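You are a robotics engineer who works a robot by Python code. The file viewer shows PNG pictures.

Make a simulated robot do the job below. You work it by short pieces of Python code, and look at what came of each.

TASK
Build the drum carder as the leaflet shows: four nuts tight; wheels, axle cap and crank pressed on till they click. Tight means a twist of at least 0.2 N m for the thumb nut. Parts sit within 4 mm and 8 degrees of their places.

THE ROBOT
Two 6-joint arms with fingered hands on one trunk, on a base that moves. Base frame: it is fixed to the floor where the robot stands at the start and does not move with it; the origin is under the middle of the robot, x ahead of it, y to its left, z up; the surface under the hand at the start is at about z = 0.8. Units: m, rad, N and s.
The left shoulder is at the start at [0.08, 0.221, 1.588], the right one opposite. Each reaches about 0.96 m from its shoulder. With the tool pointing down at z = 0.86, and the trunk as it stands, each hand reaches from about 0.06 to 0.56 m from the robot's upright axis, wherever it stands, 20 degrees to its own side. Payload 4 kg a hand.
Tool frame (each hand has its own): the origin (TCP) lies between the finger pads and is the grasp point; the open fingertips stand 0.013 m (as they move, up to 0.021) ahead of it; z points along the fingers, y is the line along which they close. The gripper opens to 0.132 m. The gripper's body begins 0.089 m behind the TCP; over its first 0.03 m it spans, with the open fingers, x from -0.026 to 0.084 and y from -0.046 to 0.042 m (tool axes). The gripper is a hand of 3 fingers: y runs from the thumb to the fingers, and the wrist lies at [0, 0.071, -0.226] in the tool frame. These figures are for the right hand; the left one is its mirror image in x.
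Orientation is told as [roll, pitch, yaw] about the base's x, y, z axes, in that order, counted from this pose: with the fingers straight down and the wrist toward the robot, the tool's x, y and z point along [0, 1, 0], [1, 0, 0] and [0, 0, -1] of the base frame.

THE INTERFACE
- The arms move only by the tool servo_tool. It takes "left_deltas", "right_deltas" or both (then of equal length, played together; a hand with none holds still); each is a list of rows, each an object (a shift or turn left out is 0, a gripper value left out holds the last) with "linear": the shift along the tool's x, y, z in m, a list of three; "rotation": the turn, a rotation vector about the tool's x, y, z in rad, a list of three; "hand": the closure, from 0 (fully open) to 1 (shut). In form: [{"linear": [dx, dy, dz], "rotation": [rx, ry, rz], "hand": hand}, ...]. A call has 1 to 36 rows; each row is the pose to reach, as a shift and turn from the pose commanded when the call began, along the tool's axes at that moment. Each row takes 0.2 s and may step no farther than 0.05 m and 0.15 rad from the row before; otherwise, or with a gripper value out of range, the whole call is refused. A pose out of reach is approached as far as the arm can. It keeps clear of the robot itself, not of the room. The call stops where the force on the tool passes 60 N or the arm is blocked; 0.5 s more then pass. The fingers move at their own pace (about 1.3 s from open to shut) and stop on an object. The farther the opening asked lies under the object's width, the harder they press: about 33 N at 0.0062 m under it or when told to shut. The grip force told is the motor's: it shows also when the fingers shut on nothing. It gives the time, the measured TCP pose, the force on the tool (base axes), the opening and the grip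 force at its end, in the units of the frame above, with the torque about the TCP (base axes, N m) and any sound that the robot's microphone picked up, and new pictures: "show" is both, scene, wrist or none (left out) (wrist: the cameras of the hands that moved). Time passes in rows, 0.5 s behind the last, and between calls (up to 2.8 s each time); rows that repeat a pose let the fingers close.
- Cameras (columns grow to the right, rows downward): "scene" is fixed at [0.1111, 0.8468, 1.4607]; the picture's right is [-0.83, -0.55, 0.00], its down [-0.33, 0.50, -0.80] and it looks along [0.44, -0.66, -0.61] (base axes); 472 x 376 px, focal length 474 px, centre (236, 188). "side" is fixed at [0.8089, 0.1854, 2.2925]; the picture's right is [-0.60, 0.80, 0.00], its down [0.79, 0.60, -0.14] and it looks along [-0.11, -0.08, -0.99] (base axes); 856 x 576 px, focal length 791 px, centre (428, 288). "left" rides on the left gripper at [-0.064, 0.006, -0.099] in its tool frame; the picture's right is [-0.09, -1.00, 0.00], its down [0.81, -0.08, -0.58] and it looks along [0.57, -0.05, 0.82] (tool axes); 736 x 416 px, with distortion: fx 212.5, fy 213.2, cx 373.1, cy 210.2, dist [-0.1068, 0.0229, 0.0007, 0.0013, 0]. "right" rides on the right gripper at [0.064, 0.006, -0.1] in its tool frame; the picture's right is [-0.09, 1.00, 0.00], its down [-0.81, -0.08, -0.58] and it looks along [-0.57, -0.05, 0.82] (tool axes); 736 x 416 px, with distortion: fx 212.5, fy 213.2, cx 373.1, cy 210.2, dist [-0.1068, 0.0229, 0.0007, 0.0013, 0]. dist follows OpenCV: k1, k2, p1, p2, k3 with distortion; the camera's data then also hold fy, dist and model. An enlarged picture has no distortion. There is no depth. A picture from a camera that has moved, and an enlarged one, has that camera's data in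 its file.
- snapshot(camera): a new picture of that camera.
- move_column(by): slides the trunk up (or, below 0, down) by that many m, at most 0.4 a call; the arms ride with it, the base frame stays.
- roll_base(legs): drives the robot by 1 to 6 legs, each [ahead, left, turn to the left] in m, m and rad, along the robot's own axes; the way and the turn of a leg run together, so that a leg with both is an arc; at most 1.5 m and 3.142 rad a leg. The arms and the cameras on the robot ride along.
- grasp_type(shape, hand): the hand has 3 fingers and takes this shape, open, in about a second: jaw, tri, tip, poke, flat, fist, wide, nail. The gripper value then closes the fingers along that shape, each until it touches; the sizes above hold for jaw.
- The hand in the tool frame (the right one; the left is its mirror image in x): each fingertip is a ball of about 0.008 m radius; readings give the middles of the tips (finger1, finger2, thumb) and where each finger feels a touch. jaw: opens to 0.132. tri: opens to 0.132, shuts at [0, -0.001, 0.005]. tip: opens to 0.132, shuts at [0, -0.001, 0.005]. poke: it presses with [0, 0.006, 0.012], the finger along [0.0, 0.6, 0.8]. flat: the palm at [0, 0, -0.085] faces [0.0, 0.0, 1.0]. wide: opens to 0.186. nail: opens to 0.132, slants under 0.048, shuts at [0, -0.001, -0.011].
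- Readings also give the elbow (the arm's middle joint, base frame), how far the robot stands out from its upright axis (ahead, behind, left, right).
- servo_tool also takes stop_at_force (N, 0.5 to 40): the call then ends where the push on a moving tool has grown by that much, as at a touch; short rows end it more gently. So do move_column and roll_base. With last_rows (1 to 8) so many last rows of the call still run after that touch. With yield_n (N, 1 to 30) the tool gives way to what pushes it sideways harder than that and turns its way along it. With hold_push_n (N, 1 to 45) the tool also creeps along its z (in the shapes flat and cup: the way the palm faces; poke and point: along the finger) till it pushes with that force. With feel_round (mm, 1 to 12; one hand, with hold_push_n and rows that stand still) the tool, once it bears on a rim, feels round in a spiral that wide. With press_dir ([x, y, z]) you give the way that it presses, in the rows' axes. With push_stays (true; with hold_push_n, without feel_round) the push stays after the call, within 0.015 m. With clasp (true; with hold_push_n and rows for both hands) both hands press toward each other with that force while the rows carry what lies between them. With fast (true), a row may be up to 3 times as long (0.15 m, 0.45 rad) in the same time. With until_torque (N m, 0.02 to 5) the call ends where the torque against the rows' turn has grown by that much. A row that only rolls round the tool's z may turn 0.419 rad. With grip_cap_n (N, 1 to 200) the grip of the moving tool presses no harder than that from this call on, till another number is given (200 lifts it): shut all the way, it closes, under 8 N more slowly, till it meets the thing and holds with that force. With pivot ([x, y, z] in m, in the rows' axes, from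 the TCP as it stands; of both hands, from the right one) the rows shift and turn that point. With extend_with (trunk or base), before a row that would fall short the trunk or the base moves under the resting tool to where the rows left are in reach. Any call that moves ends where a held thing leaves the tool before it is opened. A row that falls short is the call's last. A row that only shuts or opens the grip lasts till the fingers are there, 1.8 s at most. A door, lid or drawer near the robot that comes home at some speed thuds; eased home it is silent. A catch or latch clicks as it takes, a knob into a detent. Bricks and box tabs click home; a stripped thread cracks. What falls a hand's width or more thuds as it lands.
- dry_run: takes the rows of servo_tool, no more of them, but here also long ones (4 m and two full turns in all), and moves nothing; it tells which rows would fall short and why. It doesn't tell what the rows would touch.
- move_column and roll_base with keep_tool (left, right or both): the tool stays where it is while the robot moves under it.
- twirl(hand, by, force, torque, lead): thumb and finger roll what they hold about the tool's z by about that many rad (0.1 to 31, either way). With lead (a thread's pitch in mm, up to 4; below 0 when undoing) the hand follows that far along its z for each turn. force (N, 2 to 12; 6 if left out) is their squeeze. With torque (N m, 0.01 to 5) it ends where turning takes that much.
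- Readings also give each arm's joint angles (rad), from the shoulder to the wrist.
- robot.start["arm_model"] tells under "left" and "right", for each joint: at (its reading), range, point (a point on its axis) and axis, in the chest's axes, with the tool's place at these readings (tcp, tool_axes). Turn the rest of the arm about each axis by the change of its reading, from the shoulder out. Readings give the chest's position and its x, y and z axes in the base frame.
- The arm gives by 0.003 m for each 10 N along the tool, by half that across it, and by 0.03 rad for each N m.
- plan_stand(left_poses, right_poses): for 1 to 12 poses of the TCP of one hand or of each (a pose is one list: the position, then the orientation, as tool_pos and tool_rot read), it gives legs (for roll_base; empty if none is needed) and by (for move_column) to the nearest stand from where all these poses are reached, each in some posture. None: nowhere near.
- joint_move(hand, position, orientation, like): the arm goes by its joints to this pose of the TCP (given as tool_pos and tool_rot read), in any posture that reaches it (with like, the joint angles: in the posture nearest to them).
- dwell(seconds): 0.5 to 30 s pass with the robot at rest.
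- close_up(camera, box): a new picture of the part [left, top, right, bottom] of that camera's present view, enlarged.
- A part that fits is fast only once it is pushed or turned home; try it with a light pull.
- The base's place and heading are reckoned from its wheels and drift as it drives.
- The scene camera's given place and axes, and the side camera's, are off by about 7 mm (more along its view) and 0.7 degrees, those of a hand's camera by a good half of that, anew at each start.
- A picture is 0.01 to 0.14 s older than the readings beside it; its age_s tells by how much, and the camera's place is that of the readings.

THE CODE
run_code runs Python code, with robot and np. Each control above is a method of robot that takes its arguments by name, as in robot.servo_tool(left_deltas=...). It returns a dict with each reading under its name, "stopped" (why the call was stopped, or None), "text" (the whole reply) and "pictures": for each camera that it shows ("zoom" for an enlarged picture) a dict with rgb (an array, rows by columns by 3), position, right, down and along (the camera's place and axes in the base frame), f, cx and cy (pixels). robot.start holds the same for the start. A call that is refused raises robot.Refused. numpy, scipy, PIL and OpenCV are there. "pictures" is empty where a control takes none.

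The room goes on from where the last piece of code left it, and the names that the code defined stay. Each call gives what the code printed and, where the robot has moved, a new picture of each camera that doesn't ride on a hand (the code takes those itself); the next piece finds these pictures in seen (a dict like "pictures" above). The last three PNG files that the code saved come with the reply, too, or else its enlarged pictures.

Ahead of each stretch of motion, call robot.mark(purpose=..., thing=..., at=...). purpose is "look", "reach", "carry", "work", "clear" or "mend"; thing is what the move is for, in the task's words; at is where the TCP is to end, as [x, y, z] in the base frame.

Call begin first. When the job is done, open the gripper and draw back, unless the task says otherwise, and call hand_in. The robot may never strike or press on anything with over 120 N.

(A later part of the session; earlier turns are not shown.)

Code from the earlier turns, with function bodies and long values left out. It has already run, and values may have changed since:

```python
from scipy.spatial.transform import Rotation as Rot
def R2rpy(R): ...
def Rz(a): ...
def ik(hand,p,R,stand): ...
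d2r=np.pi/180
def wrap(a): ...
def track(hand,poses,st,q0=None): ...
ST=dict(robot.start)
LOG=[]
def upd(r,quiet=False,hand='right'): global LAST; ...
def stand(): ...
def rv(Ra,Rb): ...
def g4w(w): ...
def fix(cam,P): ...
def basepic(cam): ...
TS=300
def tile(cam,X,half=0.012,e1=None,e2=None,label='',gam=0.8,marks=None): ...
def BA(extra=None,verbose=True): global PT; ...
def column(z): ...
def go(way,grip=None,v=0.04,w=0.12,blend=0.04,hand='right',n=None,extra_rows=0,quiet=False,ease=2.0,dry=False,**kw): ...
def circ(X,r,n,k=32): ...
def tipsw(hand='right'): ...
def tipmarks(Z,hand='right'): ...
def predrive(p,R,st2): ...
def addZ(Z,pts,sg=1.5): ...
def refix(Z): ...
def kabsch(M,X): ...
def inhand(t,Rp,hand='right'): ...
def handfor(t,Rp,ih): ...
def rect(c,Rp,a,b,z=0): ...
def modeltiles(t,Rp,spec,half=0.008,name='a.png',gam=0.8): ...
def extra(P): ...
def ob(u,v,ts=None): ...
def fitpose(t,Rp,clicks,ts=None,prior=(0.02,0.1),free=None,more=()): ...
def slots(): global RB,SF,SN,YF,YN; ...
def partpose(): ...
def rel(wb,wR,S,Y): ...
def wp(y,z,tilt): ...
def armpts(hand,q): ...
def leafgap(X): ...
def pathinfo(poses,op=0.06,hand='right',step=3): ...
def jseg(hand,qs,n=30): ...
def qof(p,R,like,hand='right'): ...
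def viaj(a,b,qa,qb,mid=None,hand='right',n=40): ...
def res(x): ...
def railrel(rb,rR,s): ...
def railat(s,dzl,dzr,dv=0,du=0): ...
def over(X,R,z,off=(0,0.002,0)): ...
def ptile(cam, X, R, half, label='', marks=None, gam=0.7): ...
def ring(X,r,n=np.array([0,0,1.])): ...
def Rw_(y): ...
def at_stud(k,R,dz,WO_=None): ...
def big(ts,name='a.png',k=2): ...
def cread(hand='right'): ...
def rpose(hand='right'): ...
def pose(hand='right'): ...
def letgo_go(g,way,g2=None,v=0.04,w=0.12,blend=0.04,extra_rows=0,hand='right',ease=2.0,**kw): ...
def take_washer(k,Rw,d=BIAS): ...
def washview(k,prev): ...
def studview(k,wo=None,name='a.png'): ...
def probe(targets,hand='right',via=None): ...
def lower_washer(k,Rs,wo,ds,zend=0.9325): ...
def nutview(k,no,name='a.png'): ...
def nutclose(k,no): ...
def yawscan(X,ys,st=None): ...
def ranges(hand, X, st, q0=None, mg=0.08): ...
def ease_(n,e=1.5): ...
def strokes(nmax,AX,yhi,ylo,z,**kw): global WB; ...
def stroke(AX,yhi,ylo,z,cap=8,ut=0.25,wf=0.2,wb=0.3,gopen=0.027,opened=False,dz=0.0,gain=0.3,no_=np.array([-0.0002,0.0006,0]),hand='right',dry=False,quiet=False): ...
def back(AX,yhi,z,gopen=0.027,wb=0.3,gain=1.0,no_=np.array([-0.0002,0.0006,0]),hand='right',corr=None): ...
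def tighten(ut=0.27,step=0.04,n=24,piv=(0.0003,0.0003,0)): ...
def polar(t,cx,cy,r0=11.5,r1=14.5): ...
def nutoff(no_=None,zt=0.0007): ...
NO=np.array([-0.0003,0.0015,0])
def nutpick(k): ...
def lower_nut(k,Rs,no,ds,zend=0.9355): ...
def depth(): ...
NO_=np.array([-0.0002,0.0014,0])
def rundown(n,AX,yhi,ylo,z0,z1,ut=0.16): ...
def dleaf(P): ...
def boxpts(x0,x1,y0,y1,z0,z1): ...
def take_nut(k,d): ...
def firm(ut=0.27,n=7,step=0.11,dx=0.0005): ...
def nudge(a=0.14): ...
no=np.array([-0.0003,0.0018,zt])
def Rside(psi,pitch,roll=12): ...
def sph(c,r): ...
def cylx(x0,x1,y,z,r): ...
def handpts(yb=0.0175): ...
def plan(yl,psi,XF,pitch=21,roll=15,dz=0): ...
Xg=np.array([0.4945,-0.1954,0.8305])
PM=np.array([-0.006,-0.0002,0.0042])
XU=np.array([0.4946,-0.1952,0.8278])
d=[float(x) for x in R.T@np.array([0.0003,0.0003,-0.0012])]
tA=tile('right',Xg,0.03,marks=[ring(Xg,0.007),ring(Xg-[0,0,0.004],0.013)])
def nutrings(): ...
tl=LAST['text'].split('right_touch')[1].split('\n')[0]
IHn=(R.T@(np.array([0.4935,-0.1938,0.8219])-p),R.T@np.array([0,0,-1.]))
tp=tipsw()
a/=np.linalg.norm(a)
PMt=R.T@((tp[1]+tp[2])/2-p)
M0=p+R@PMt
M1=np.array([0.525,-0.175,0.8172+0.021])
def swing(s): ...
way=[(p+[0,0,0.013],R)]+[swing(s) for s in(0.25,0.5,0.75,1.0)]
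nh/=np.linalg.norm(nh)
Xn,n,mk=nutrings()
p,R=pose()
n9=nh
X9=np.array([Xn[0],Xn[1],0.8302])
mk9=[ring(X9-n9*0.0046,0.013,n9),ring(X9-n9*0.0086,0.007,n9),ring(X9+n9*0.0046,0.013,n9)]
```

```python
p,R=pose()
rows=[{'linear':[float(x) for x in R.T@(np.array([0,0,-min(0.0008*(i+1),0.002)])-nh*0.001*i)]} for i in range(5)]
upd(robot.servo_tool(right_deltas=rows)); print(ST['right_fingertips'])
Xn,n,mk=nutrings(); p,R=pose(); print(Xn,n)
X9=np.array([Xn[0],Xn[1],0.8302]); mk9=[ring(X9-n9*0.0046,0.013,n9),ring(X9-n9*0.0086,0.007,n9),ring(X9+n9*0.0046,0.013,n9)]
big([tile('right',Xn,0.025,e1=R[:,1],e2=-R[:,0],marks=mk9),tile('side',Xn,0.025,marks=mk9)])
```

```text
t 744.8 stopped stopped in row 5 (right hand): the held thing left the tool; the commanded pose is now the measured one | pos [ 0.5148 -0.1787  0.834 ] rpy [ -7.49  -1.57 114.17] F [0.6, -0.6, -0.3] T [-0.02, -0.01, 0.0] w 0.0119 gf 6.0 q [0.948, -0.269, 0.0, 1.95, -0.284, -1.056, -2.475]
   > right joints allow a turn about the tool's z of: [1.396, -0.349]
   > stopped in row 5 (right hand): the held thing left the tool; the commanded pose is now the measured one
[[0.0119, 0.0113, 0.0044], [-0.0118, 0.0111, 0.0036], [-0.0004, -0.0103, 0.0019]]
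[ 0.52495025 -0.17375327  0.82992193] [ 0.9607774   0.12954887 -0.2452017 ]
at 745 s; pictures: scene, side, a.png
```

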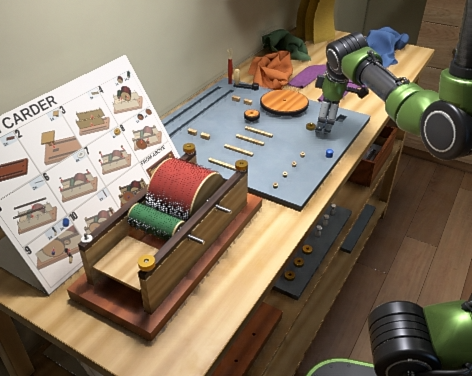

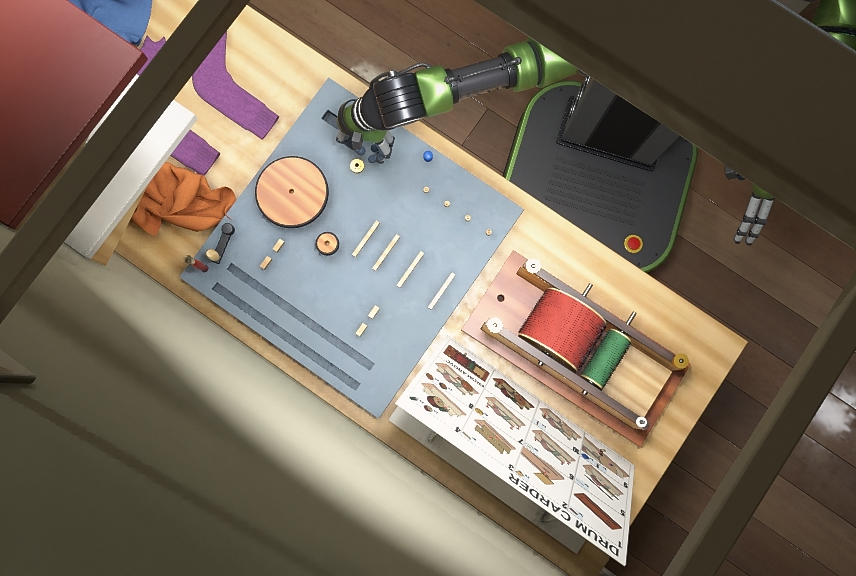

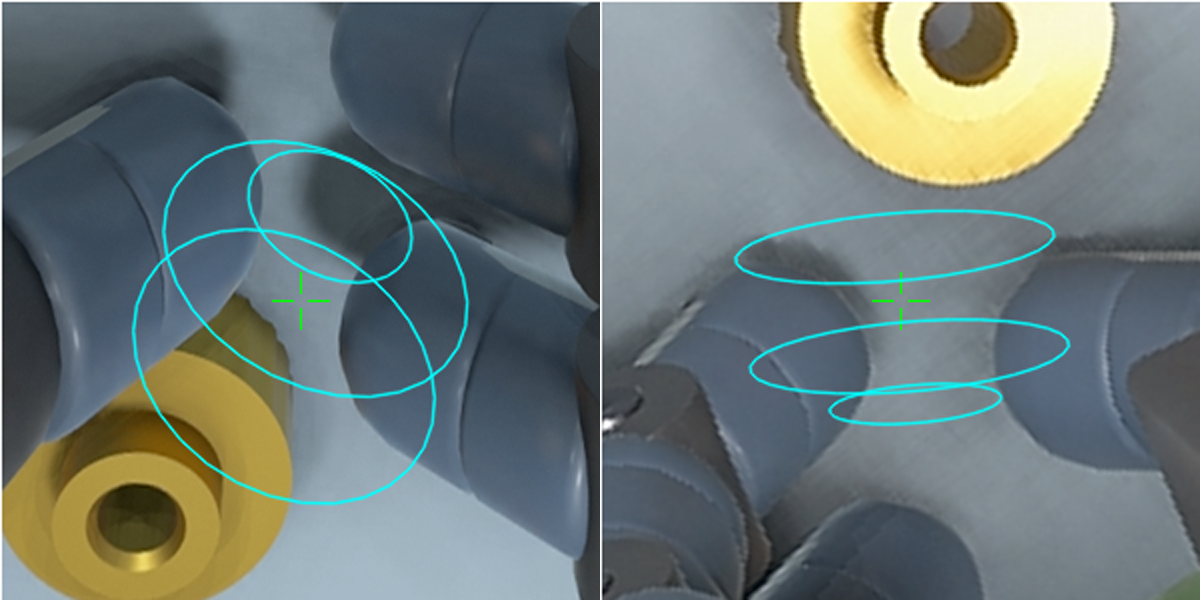

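```python
import inspect
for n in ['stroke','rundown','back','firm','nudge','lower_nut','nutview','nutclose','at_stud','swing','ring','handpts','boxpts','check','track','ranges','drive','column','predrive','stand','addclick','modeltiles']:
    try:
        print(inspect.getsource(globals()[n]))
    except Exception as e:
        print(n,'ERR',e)
print(NO,NO_,no,PM)
X=np.array([0.547,-0.179,0.8305])
ts=[tile(c,X,0.04,label=c,marks=[ring(X,0.007),ring(X-[0,0,0.004],0.013)]) for c in('side','scene','right')]
big(ts)
```

```text
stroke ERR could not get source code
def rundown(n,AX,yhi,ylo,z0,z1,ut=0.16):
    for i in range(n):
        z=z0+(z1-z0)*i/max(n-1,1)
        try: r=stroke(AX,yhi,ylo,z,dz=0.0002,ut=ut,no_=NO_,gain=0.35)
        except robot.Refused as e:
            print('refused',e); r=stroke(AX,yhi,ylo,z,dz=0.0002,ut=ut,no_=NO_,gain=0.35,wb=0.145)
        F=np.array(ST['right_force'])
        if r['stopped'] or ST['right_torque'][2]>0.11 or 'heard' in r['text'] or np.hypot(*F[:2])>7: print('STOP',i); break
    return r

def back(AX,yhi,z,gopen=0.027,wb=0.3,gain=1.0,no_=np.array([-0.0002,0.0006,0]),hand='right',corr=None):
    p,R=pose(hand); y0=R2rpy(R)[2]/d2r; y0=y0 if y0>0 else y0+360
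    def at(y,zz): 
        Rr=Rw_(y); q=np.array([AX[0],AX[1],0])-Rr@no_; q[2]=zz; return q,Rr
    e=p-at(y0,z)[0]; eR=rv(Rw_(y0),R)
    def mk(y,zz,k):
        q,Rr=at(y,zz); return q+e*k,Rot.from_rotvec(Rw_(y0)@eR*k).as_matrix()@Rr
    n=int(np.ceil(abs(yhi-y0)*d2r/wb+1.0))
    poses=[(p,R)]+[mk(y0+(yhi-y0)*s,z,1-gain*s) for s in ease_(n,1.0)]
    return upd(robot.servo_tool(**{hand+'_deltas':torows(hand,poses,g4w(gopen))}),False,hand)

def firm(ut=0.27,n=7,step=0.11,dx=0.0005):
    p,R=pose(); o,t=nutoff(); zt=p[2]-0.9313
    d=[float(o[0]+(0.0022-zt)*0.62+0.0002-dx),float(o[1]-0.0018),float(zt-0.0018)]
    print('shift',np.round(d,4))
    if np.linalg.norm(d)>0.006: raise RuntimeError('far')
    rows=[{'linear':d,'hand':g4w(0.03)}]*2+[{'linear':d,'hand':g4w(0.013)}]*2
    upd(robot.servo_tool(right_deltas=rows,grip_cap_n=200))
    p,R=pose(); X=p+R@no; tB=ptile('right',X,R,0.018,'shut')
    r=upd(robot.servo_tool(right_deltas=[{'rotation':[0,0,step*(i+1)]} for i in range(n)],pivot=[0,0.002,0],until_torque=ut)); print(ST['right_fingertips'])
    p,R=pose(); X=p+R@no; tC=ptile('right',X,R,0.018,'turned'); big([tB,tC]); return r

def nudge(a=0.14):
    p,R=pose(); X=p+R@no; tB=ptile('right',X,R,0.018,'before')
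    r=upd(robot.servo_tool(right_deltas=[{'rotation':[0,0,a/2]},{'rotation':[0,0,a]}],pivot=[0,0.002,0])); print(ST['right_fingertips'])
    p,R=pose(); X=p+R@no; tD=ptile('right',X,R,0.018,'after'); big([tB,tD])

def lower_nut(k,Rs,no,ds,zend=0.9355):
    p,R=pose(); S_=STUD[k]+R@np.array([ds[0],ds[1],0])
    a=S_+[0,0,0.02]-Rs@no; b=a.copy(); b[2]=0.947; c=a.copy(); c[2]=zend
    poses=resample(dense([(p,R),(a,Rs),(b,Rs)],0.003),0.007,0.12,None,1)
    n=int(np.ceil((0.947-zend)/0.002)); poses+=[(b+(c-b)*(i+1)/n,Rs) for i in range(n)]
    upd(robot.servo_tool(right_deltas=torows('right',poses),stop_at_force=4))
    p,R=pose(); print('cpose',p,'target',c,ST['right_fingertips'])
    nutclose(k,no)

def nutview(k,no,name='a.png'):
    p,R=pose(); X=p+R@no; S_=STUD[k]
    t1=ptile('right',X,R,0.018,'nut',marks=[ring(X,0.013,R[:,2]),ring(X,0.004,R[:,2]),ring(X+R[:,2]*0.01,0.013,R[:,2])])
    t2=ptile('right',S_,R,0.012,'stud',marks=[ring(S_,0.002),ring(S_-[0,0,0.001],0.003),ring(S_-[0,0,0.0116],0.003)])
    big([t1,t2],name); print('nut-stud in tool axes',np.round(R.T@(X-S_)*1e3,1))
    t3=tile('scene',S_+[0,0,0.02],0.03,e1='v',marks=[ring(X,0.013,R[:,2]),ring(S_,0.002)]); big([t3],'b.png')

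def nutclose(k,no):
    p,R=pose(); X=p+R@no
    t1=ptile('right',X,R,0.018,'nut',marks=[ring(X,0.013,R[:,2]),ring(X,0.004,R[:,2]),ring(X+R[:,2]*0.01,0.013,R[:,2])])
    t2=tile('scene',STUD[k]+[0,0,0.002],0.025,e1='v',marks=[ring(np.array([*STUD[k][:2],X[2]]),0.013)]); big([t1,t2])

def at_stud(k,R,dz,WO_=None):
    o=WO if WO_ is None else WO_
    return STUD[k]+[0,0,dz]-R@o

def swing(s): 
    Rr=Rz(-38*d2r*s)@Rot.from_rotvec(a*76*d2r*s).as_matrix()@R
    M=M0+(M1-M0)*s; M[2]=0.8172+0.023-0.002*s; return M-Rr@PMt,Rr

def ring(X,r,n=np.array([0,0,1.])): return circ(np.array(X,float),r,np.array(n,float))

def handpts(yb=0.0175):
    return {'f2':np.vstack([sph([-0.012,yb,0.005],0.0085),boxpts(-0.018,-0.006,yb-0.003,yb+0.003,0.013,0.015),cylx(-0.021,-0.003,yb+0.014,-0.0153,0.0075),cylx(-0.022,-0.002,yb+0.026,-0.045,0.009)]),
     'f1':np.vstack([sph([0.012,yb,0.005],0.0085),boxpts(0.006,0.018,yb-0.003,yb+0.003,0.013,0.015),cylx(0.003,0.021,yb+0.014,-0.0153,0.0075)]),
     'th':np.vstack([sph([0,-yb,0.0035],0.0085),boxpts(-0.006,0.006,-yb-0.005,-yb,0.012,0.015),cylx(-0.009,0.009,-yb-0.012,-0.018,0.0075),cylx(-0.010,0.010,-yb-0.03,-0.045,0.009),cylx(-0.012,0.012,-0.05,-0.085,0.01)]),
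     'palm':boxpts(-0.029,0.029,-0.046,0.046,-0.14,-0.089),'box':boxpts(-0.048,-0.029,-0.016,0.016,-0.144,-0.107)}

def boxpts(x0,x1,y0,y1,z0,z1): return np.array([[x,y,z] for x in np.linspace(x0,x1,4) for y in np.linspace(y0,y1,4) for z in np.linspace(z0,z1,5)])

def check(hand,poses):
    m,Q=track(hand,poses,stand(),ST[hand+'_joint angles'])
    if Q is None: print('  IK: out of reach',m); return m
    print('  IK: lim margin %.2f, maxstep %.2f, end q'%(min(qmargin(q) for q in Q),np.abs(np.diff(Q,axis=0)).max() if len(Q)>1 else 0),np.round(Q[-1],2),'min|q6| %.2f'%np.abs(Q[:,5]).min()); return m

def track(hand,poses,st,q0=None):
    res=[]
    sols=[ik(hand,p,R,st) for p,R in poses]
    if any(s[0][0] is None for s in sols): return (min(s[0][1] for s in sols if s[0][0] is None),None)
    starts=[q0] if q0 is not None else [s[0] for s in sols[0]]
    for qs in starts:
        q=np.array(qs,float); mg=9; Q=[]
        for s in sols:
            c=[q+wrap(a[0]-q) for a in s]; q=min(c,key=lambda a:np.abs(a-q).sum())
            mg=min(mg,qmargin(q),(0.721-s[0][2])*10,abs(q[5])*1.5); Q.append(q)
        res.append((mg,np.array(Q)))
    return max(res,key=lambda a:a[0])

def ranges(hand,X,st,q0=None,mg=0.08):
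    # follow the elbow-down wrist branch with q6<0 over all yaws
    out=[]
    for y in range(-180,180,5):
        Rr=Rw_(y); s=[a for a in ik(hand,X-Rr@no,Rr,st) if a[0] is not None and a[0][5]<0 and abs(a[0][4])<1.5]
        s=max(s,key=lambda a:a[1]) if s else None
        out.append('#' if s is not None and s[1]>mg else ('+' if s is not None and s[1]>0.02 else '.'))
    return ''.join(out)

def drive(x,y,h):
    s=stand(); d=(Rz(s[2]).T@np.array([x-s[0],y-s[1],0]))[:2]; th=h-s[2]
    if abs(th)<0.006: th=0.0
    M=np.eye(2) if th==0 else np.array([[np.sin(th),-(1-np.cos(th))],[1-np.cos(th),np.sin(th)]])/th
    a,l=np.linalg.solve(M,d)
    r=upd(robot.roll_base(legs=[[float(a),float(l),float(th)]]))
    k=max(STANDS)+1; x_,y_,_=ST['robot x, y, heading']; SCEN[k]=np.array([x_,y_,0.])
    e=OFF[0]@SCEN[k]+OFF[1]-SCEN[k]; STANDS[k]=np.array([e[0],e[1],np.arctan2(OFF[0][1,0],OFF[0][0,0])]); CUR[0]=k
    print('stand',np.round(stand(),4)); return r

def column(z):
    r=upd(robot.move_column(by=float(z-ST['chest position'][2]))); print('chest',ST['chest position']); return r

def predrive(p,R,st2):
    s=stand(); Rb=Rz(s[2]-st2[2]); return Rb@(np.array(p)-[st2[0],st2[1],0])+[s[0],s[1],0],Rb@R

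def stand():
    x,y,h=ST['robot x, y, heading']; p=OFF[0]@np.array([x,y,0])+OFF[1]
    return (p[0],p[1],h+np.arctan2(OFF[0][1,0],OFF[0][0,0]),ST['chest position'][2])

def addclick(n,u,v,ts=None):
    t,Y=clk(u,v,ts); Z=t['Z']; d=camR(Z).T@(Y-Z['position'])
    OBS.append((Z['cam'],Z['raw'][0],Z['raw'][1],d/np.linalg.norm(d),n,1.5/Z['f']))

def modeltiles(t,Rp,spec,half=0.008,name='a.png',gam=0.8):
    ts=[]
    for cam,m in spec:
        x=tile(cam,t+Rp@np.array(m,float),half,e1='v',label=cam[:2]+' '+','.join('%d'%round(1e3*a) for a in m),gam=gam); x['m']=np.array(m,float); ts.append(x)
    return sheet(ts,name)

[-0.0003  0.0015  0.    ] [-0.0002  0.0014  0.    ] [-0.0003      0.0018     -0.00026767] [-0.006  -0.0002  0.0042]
at 745 s; pictures: a.png
```

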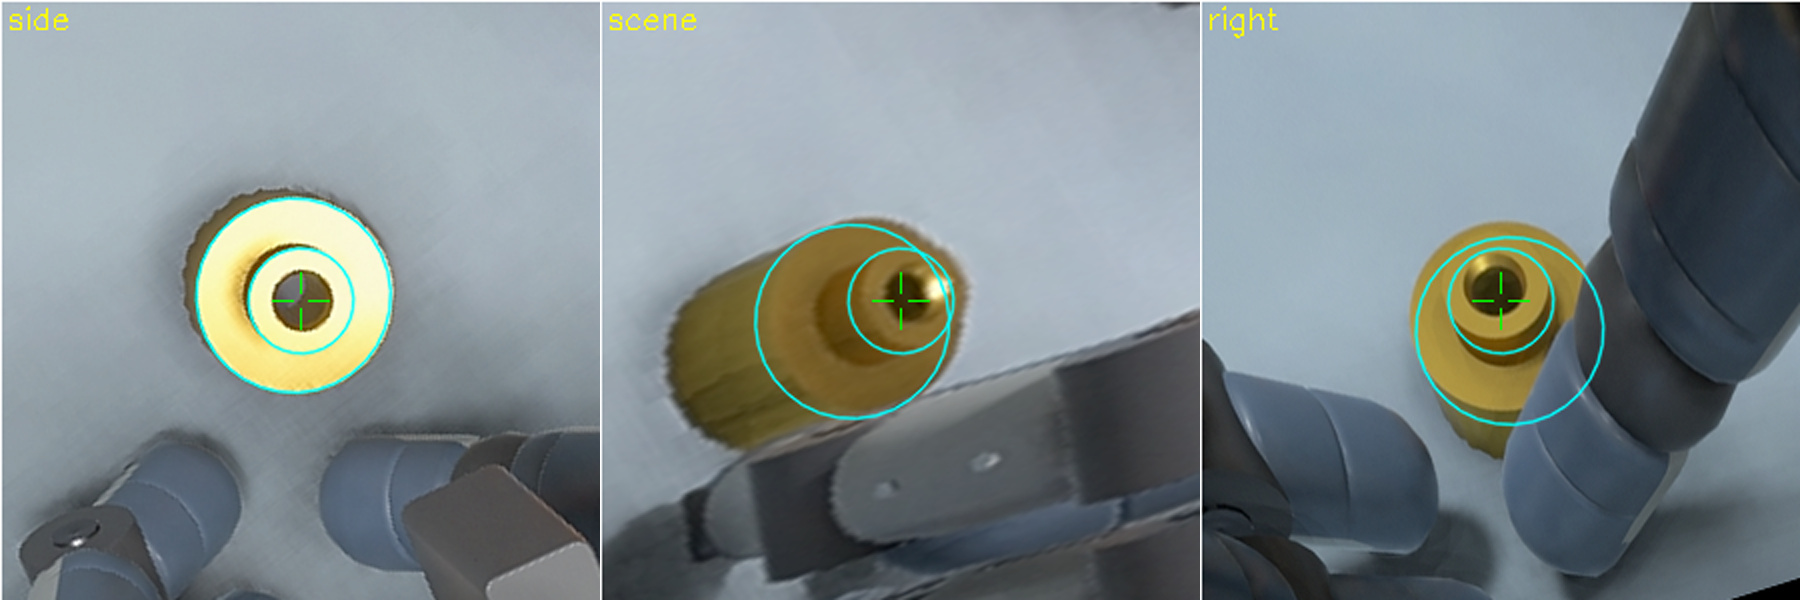

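```python
X=np.array([0.60,-0.13,0.8172])
ts=[tile('side',X,0.2,label='side'),tile('scene',X+[0,0,0.02],0.2,e1='v',label='scene')]
big(ts,k=3)
print(TS, stand(), ST['right_joint angles'])
print(LOG[-4][:1500])
print(M0,M1,PMt,a)
```

```text
300 (np.float64(0.07662117427724718), np.float64(0.20639654967656415), np.float64(0.3603018916086353), 1.4314) [0.948, -0.269, 0.0, 1.95, -0.284, -1.056, -2.475]
time_s: 736.0
left_tool_pos: [0.134, 0.4629, 0.7449]
left_tool_rot: [-0.002, -0.303, 0.491]
left_force: [-0.2, 0.4, 0.4]
left_mean force: [0.0, 0.07, -0.07]
left_torque: [0.01, -0.01, 0.01]
left_grip_width: 0.132
left_gripper_force: 0.0
left_shape: jaw
left_fingertips: [[-0.0119, 0.0741, 0.0054], [0.0122, 0.0745, 0.0059], [0.0, -0.0749, 0.0045]]
left_joint angles: [0.133, -0.801, 0.0, 1.993, 0.009, -1.585, 0.014]
left_elbow: [-0.1405, 0.3228, 1.143]
right_tool_pos: [0.4939, -0.2039, 0.8336]
right_tool_rot: [1.187, -0.286, 2.402]
right_force: [-0.6, -0.5, 1.4]
right_mean force: [-0.47, 0.0, 0.5]
right_torque: [0.03, 0.01, 0.0]
right_grip_width: 0.0217
right_gripper_force: 8.3
right_shape: tip
right_fingertips: [[0.0124, 0.0134, 0.0042], [-0.0117, 0.0202, 0.0055], [-0.0008, -0.0173, 0.0032]]
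right_touch: [-, [-0.0103, 0.0139, 0.0041], [-0.0021, -0.0103, 0.0044]]
right_joint angles: [0.445, 0.047, 0.0, 1.265, -1.114, -1.445, -2.897]
right_elbow: [0.2819, 0.0161, 1.0581]
right joints allow a turn about the tool's z of: [1.222, 0.0]
trunk travel left (down, up): [-0.684, 0.156]
robot x, y, heading: [0.0783, 0.2025, 0.346]
stands out: [0.472, 0.29, 0.301, 0.565]
chest position: [0.0786, 0.2009, 1.4322]
chest axes: [[0.9421, 0.3353, -0.0004], [-0.3353, 0.9421, 0.0004], [0.0005, -0.0002, 1.0]]
[ 0.49327857 -0.19426698  0.82656115] [ 0.525  -0.175   0.8382] [-0.00625  0.00145  0.00435] [ 0.71424808 -0.69989262  0.        ]
at 745 s; pictures: a.png
```

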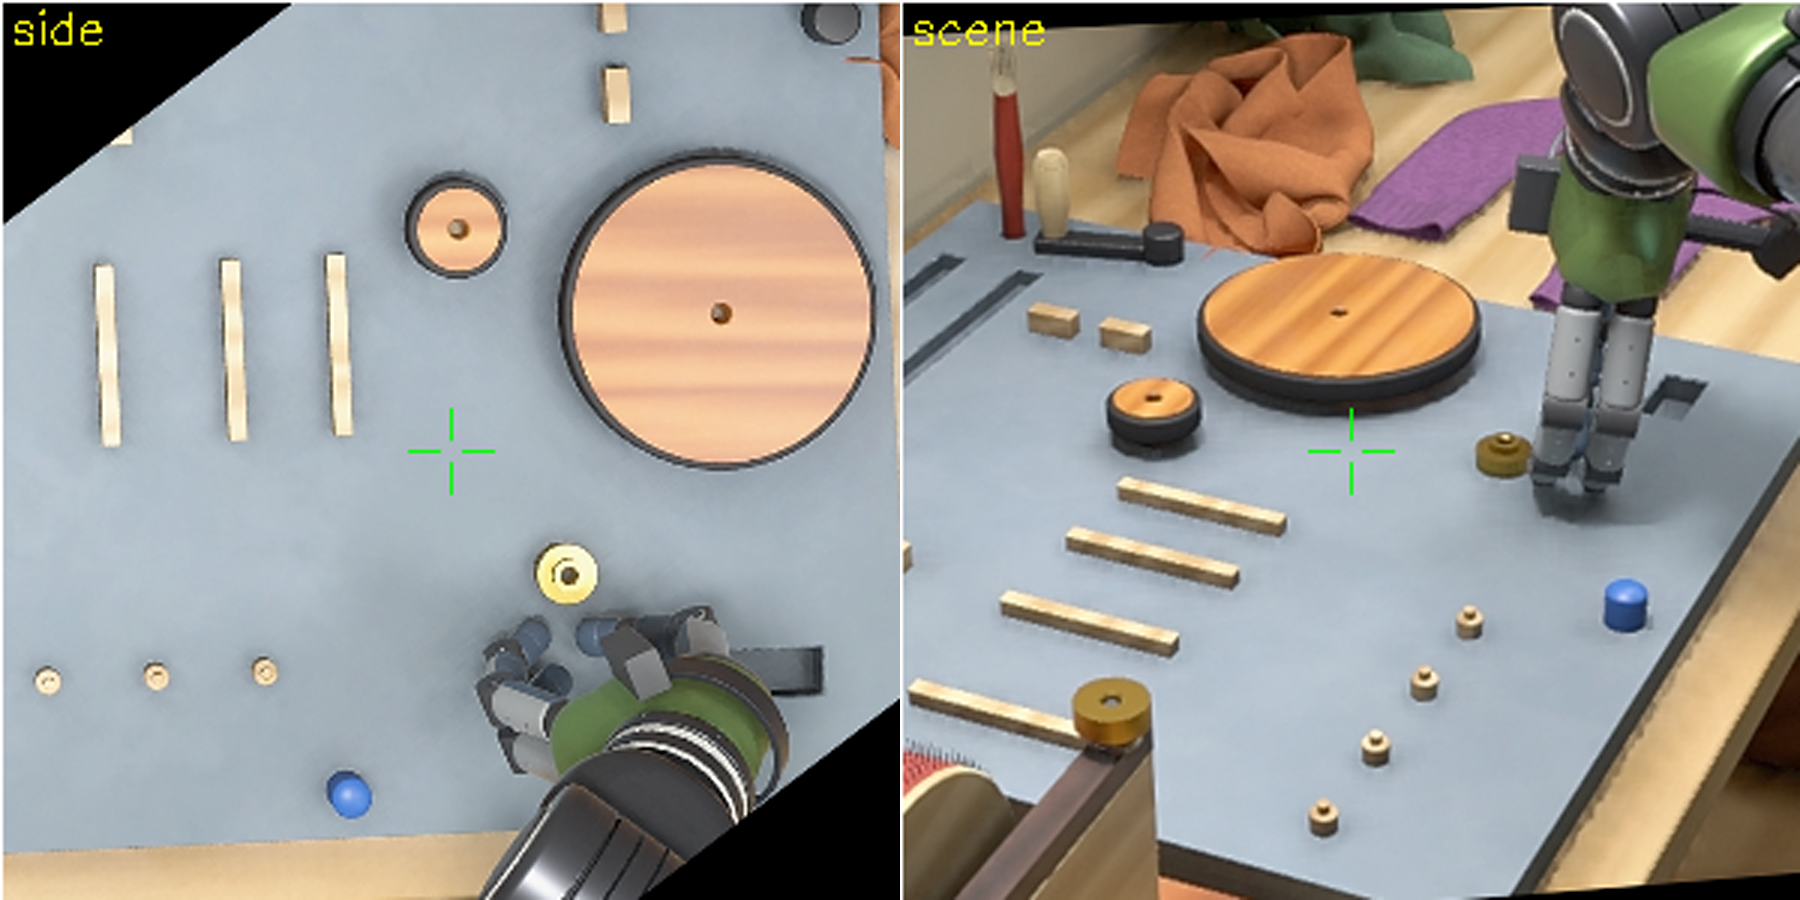

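```python
N0=np.array([0.547,-0.179,0.8275])
def hts(P):
    h=np.full(len(P),0.8172)
    for y in(-0.081,-0.034,0.022): h[(P[:,0]>0.598)&(P[:,0]<0.692)&(np.abs(P[:,1]-y)<0.012)]=0.8255
    h[np.hypot(P[:,0]-0.7003,P[:,1]+0.1287)<0.03]=0.841
    h[np.hypot(P[:,0]-0.6634,P[:,1]+0.2434)<0.077]=0.841
    h[np.hypot(P[:,0]-0.450,P[:,1]+0.084)<0.015]=0.836
    for y in(-0.046,0.0015,0.05,0.098): h[np.hypot(P[:,0]-0.5,P[:,1]-y)<0.01]=0.831
    return h
H=handpts()
for psi in range(-170,-95,6):
    Rr=Rside(psi,21,17.5); p=N0-Rr@PM
    s=[a for a in ik('right',p,Rr,stand()) if a[0] is not None and a[0][5]<0]
    s=min(s,key=lambda a:np.abs(wrap(a[0]-np.array([0.445,0.047,0.0,1.265,-1.114,-1.445,-2.897]))).sum()) if s else None
    cl={k:round(1e3*float(((p+v@Rr.T)[:,2]-hts(p+v@Rr.T)).min()),1) for k,v in H.items()}
    B=p+H['box']@Rr.T
    print(psi,cl,np.round(B[B[:,2].argmin()],3),None if s is None else (np.round(s[0],2),round(s[1],2)))
print([ (j['range']) for j in robot.start['arm_model']['right']['joints']] if 'joints' in robot.start['arm_model']['right'] else robot.start['arm_model']['right'])
```

```text
-170 {'f2': -0.1, 'f1': 21.2, 'th': -16.8, 'palm': -13.4, 'box': -5.9} [ 0.665 -0.161  0.826] (array([ 0.57,  0.63,  0.  ,  0.36, -0.95, -1.64, -2.43]), np.float64(0.33))
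-164 {'f2': -0.1, 'f1': 21.2, 'th': -16.8, 'palm': -13.4, 'box': -8.9} [ 0.663 -0.148  0.826] (array([ 0.53,  0.51,  0.  ,  0.59, -0.99, -1.64, -2.55]), np.float64(0.36))
-158 {'f2': -0.1, 'f1': 21.2, 'th': -16.8, 'palm': -13.4, 'box': -8.9} [ 0.659 -0.136  0.826] (array([ 0.5 ,  0.42,  0.  ,  0.73, -1.03, -1.62, -2.63]), np.float64(0.37))
-152 {'f2': -0.1, 'f1': 21.2, 'th': -16.8, 'palm': 0.3, 'box': -5.5} [ 0.654 -0.125  0.826] (array([ 0.47,  0.35,  0.  ,  0.85, -1.06, -1.58, -2.7 ]), np.float64(0.3))
-146 {'f2': -0.1, 'f1': 21.2, 'th': -16.8, 'palm': 0.3, 'box': 8.3} [ 0.648 -0.114  0.826] (array([ 0.44,  0.28,  0.  ,  0.95, -1.08, -1.54, -2.77]), np.float64(0.23))
-140 {'f2': -0.1, 'f1': 21.2, 'th': -16.8, 'palm': 0.3, 'box': 6.0} [ 0.64  -0.104  0.826] (array([ 0.42,  0.22,  0.  ,  1.05, -1.1 , -1.48, -2.83]), np.float64(0.18))
-134 {'f2': -0.1, 'f1': 21.2, 'th': 0.2, 'palm': 10.4, 'box': 3.0} [ 0.632 -0.094  0.826] (array([ 0.39,  0.15,  0.  ,  1.13, -1.12, -1.42, -2.88]), np.float64(0.12))
-128 {'f2': -0.1, 'f1': 21.2, 'th': 0.2, 'palm': 10.4, 'box': 0.0} [ 0.623 -0.086  0.826] (array([ 0.37,  0.09,  0.  ,  1.21, -1.13, -1.36, -2.93]), np.float64(0.07))
-122 {'f2': -0.1, 'f1': 21.2, 'th': 0.2, 'palm': 10.4, 'box': 0.0} [ 0.613 -0.079  0.826] (array([ 0.36,  0.03,  0.  ,  1.28, -1.14, -1.28, -2.98]), np.float64(0.02))
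-116 {'f2': -0.1, 'f1': 21.2, 'th': 0.2, 'palm': 10.4, 'box': 0.0} [ 0.602 -0.072  0.826] (array([ 0.34, -0.03,  0.  ,  1.35, -1.15, -1.21, -3.02]), np.float64(-0.02))
-110 {'f2': -0.1, 'f1': 21.2, 'th': 0.2, 'palm': 6.6, 'box': 8.3} [ 0.59  -0.067  0.826] (array([ 0.33, -0.09,  0.  ,  1.42, -1.16, -1.12, -3.07]), np.float64(-0.07))
-104 {'f2': -0.1, 'f1': 21.2, 'th': 0.2, 'palm': 2.1, 'box': 8.3} [ 0.578 -0.063  0.826] (array([ 0.33, -0.15,  0.  ,  1.47, -1.16, -1.03, -3.11]), np.float64(-0.11))
-98 {'f2': -0.1, 'f1': 21.2, 'th': 0.2, 'palm': 6.6, 'box': 8.3} [ 0.566 -0.061  0.826] (array([ 0.34, -0.21,  0.  ,  1.53, -1.17, -0.93,  3.12]), np.float64(-0.12))
{'at': [-0.01606, 0.87738, 0.0, 0.45117, 0.01152, -2.02493, 0.01728], 'range': [[-1.8675, 1.8675], [-1.15192, 2.16421], [0.0, 0.0], [0.03491, 2.56563], [-2.86234, 2.86234], [-2.00713, 2.00713], [-3.00197, 3.00197]], 'point': [[0.0735, -0.2209, 0.104], [0.0739, -0.2209, 0.0004], [0.1607, -0.2195, -0.0711], [0.3873, -0.2159, -0.2089], [0.4847, -0.2143, -0.2716], [0.7107, -0.2107, -0.3265], [0.666, -0.2107, -0.3804]], 'axis': [[0.0038, 0.0, -1.0], [0.016, -0.9999, 0.0], [0.0, 0.0, 0.0], [0.016, -0.9999, 0.0], [0.9716, 0.0156, -0.2362], [0.0133, -0.9998, -0.0111], [-0.6386, 0.0001, -0.7695]], 'slides': [False, False, False, False, False, False, False], 'tcp': [0.6412, -0.2106, -0.5525], 'tool_axes': [[0.0, 1.0, 0.0001], [1.0, 0.0, 0.0054], [0.0054, 0.0001, -1.0]]}
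at 745 s; pictures: none, as the robot has not moved
```

```python
p,R=pose()
def edges(x0,x1,y0,y1,z0,z1):
    c=lambda x,y,z:p+R@np.array([x,y,z])
    return [np.array([c(x0,y0,z0),c(x0,y1,z0),c(x0,y1,z1),c(x0,y0,z1),c(x0,y0,z0)]),np.array([c(x0,y0,z0),c(x1,y0,z0)]),np.array([c(x0,y1,z0),c(x1,y1,z0)]),np.array([c(x0,y1,z1),c(x1,y1,z1)])]
Xb=p+R@np.array([-0.04,0,-0.125]); E=edges(-0.048,-0.029,-0.01,0.01,-0.144,-0.107)
S=np.array([0.606,-0.081,0.8232]); ES=[np.array([S+[0,0.004,0],S+[0,-0.004,0],S+[0,-0.004,-0.006],S+[0,0.004,-0.006],S+[0,0.004,0]])]
big([tile('side',Xb,0.04,e1='v',marks=E),tile('scene',Xb,0.04,e1='v',marks=E),tile('scene',S,0.025,e1='v',marks=ES)])
```

```text
at 745 s; pictures: a.png
```

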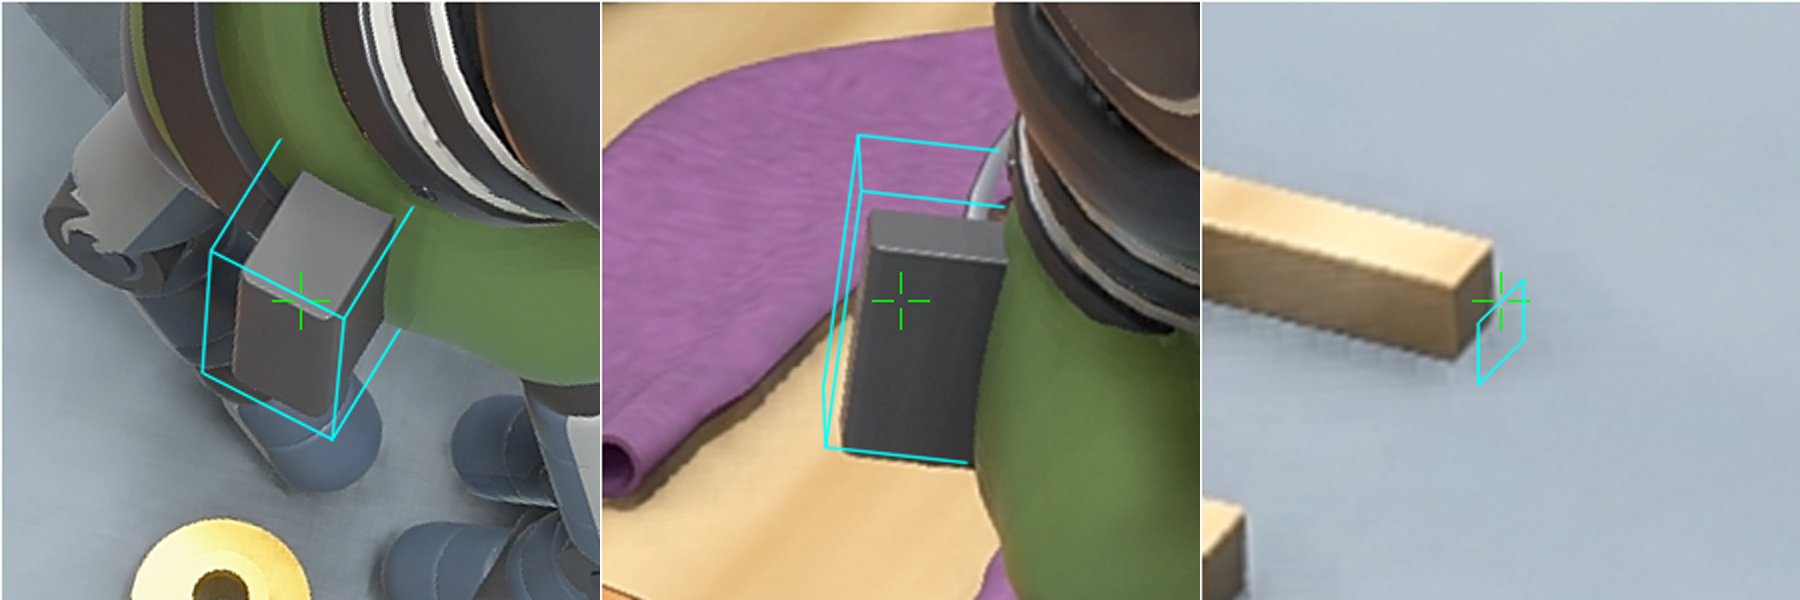

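```python
N0=np.array([0.547,-0.179,0.8272]); RS=Rside(-134,19.5,17.5); pg=N0-RS@PM
p,R=pose()
robot.mark(purpose='mend',thing='thumb nut',at=[float(a) for a in pg])
Rm=R@Rot.from_rotvec(rv(R,RS)*0.5).as_matrix()
way=[(p+[0,0,0.03],R),((p+pg)/2+[0,0,0.045],Rm),(pg+[0,0,0.022],RS)]
go(way,grip=lambda i,n:g4w(0.012 if i<2 else 0.032),v=0.025,w=0.14,blend=0.02,dry=True)
```

```text
IK: lim margin 0.06, maxstep 0.11, end q [ 0.39  0.14  0.    1.2  -1.13 -1.46 -2.94] min|q6| 1.07
14 rows: every row is in reach
at 745 s; pictures: scene, side
```

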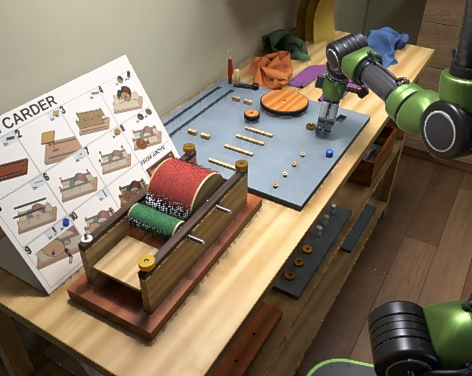

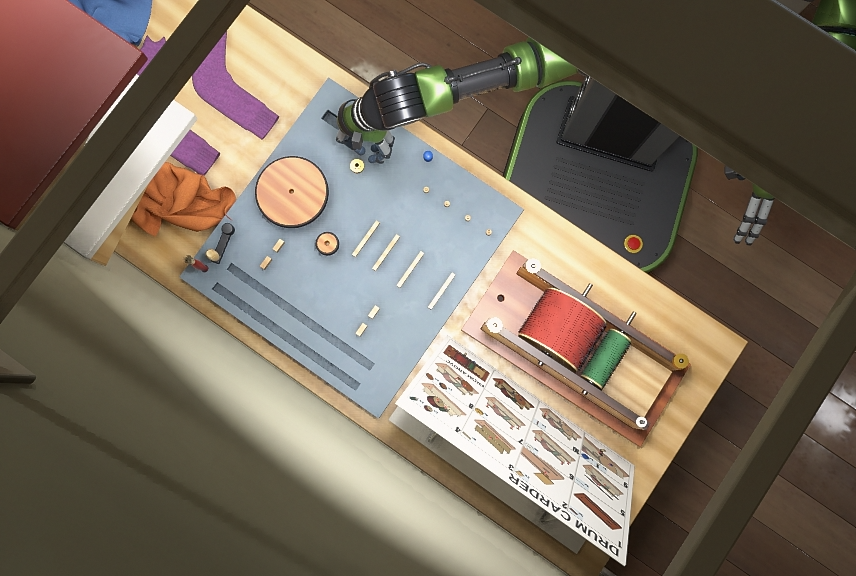

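```python
RS=Rside(-135,19.5,17.5); pg=N0-RS@PM
Rm=R@Rot.from_rotvec(rv(R,RS)*0.5).as_matrix()
way=[(p+[0,0,0.03],R),((p+pg)/2+[0,0,0.042],Rm),(pg+[0,0,0.018],RS)]
go(way,grip=lambda i,n:g4w(0.012 if i<2 else 0.032),v=0.025,w=0.14,blend=0.02)
def sideview(N,half=0.03):
    p,R=pose(); T=tipsw(); top=np.array([N[0],N[1],0.8305])
    m=[ring(top,0.007),ring(top-[0,0,0.004],0.013)]
    e1=RS[:,1]*[1,1,0]; e1/=np.linalg.norm(e1); e2=np.cross(e1,[0,0,1.])
    ts=[]
    for c in('side','right'):
        cp=fix(c,basepic(c))['position']
        ts.append(tile(c,top,half,e1=e1,e2=e2,label=c,marks=m+[circ(t,0.008,t-cp) for t in T]))
    cp=fix('scene',basepic('scene'))['position']
    ts.append(tile('scene',top,half,e1='v',label='scene',marks=m+[circ(t,0.008,t-cp) for t in T]))
    big(ts); print('pinch mid',np.round((T[1]+T[2])/2,4),'f2',np.round(T[1],4),'th',np.round(T[2],4)); return ts
TT=sideview(N0,0.04)
```

```text
IK: lim margin 0.08, maxstep 0.12, end q [ 0.39  0.15  0.    1.17 -1.13 -1.47 -2.92] min|q6| 1.07
t 748.1 stopped None | pos [ 0.551  -0.1795  0.8533] rpy [ 69.88 -16.17 140.98] F [0.4, -0.2, -0.7] T [0.02, -0.02, -0.03] w 0.0314 gf 0.0 q [0.379, 0.157, 0.0, 1.169, -1.133, -1.475, -2.916]
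   > right joints allow a turn about the tool's z of: [1.222, 0.0]
pinch mid [ 0.5485 -0.1804  0.846 ] f2 [ 0.5296 -0.1634  0.8474] th [ 0.5673 -0.1974  0.8446]
at 748 s; pictures: scene, side, a.png
```

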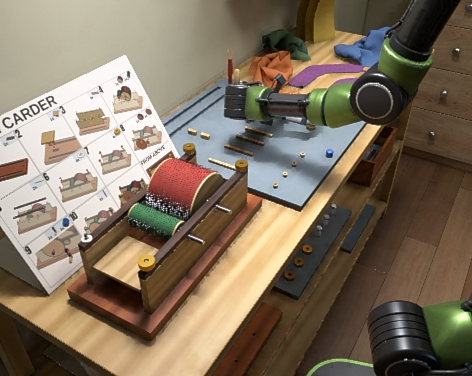

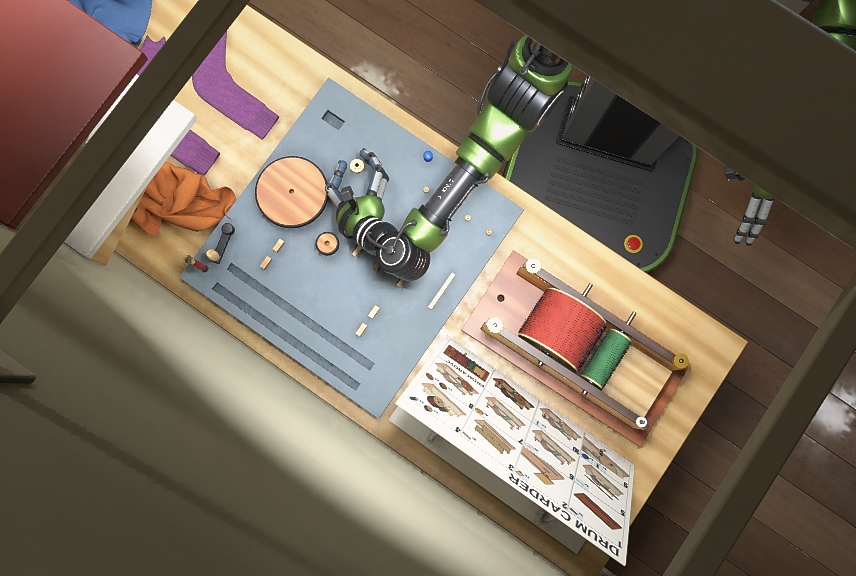

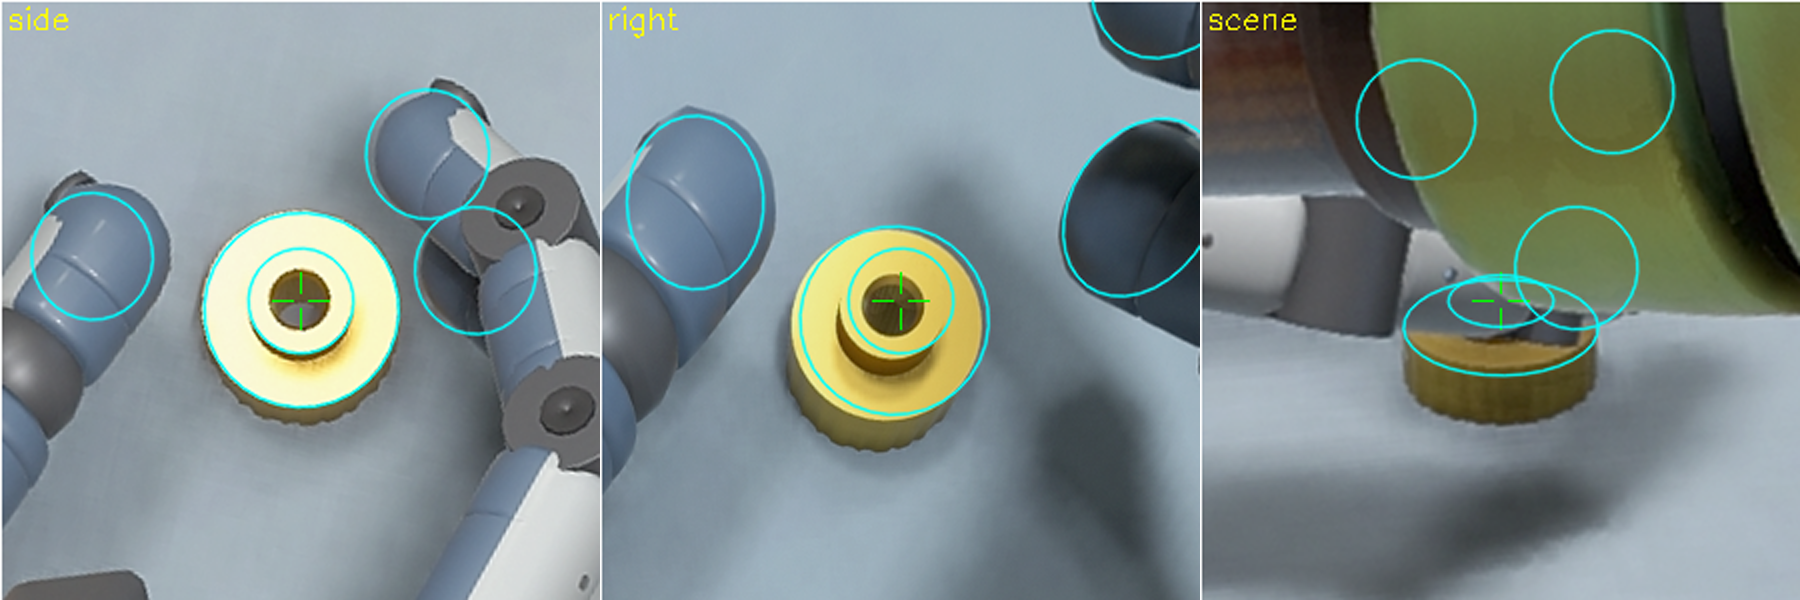

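```python
p,R=pose(); K=p+R@np.array([0,-0.055,-0.05]); print(K)
W=np.array(PT['bigw'])
big([tile('side',K,0.05,marks=[ring([W[0],W[1],K[2]],0.070)]),tile('right',K,0.05,marks=[ring(W,0.070)])],k=3)
```

```text
[ 0.62529497 -0.17925122  0.85450396]
at 748 s; pictures: a.png
```

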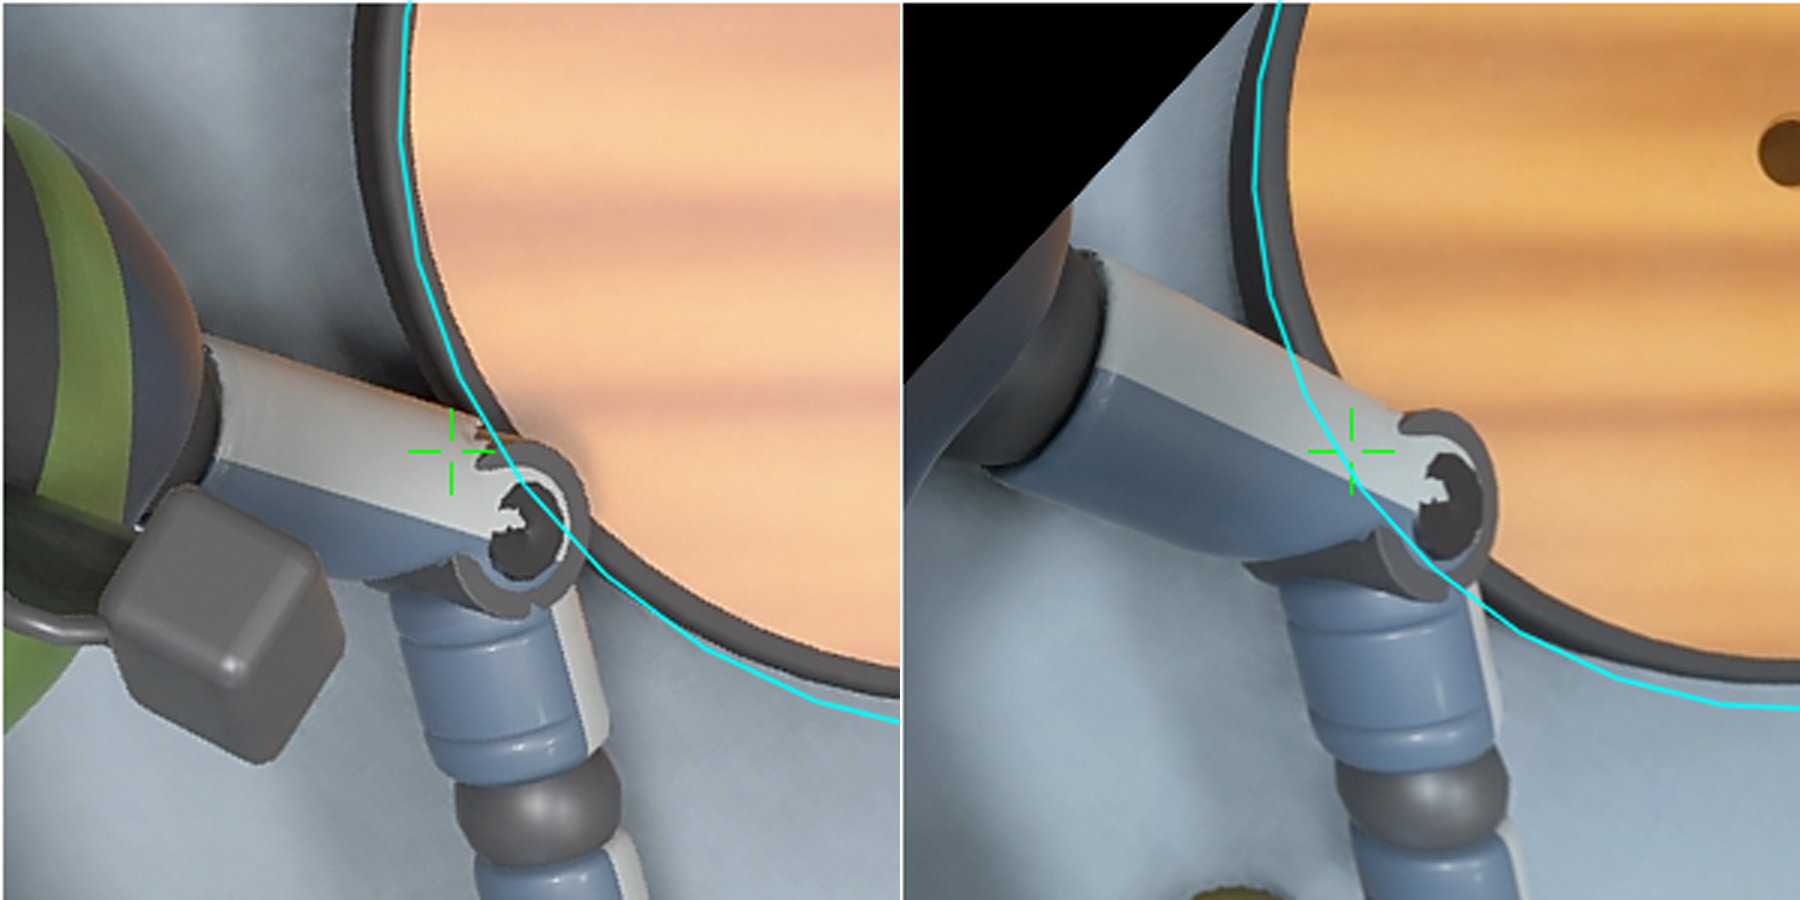

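```python
e1=RS[:,1]*[1,1,0]; e1/=np.linalg.norm(e1); e2=np.cross(e1,[0,0,1.])
N1=N0-0.0012*e1+0.0008*e2; print(N1,e1,e2)
for psi in(-129,-127,-125,-123):
    Rr=Rside(psi,19.5,17.5); g=N1-Rr@PM
    print(psi,probe([(g+[0,0,0.017],Rr),(g+[0,0,0.008],Rr),(g,Rr)]))
    for ch in(1.4314,1.47):
        st=list(stand()); st[3]=ch
        m,Q=track('right',[(g+[0,0,0.017],Rr),(g,Rr)],st,ST['right_joint angles']); print('   ',ch,np.round(Q[:,6],2),np.round(Q[-1],2))
```

```text
[ 0.54843605 -0.17913326  0.8272    ] [-0.777236    0.62920919  0.        ] [ 0.62920919  0.777236   -0.        ]
-129 every row is in reach
    1.4314 [-2.97 -2.91] [ 0.37  0.12  0.    1.16 -1.15 -1.37 -2.91]
    1.47 [-2.84 -2.78] [ 0.37  0.18  0.    0.95 -1.18 -1.32 -2.78]
-127 every row is in reach
    1.4314 [-2.98 -2.93] [ 0.36  0.1   0.    1.19 -1.16 -1.35 -2.93]
    1.47 [-2.86 -2.79] [ 0.36  0.16  0.    0.98 -1.19 -1.3  -2.79]
-125 every row is in reach
    1.4314 [-3.   -2.94] [ 0.36  0.07  0.    1.21 -1.16 -1.33 -2.94]
    1.47 [-2.87 -2.81] [ 0.36  0.13  0.    1.01 -1.2  -1.28 -2.81]
-123 every row is in reach
    1.4314 [-3.01 -2.96] [ 0.35  0.05  0.    1.24 -1.17 -1.3  -2.96]
    1.47 [-2.89 -2.83] [ 0.35  0.11  0.    1.04 -1.2  -1.25 -2.83]
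at 748 s; pictures: scene, side
```

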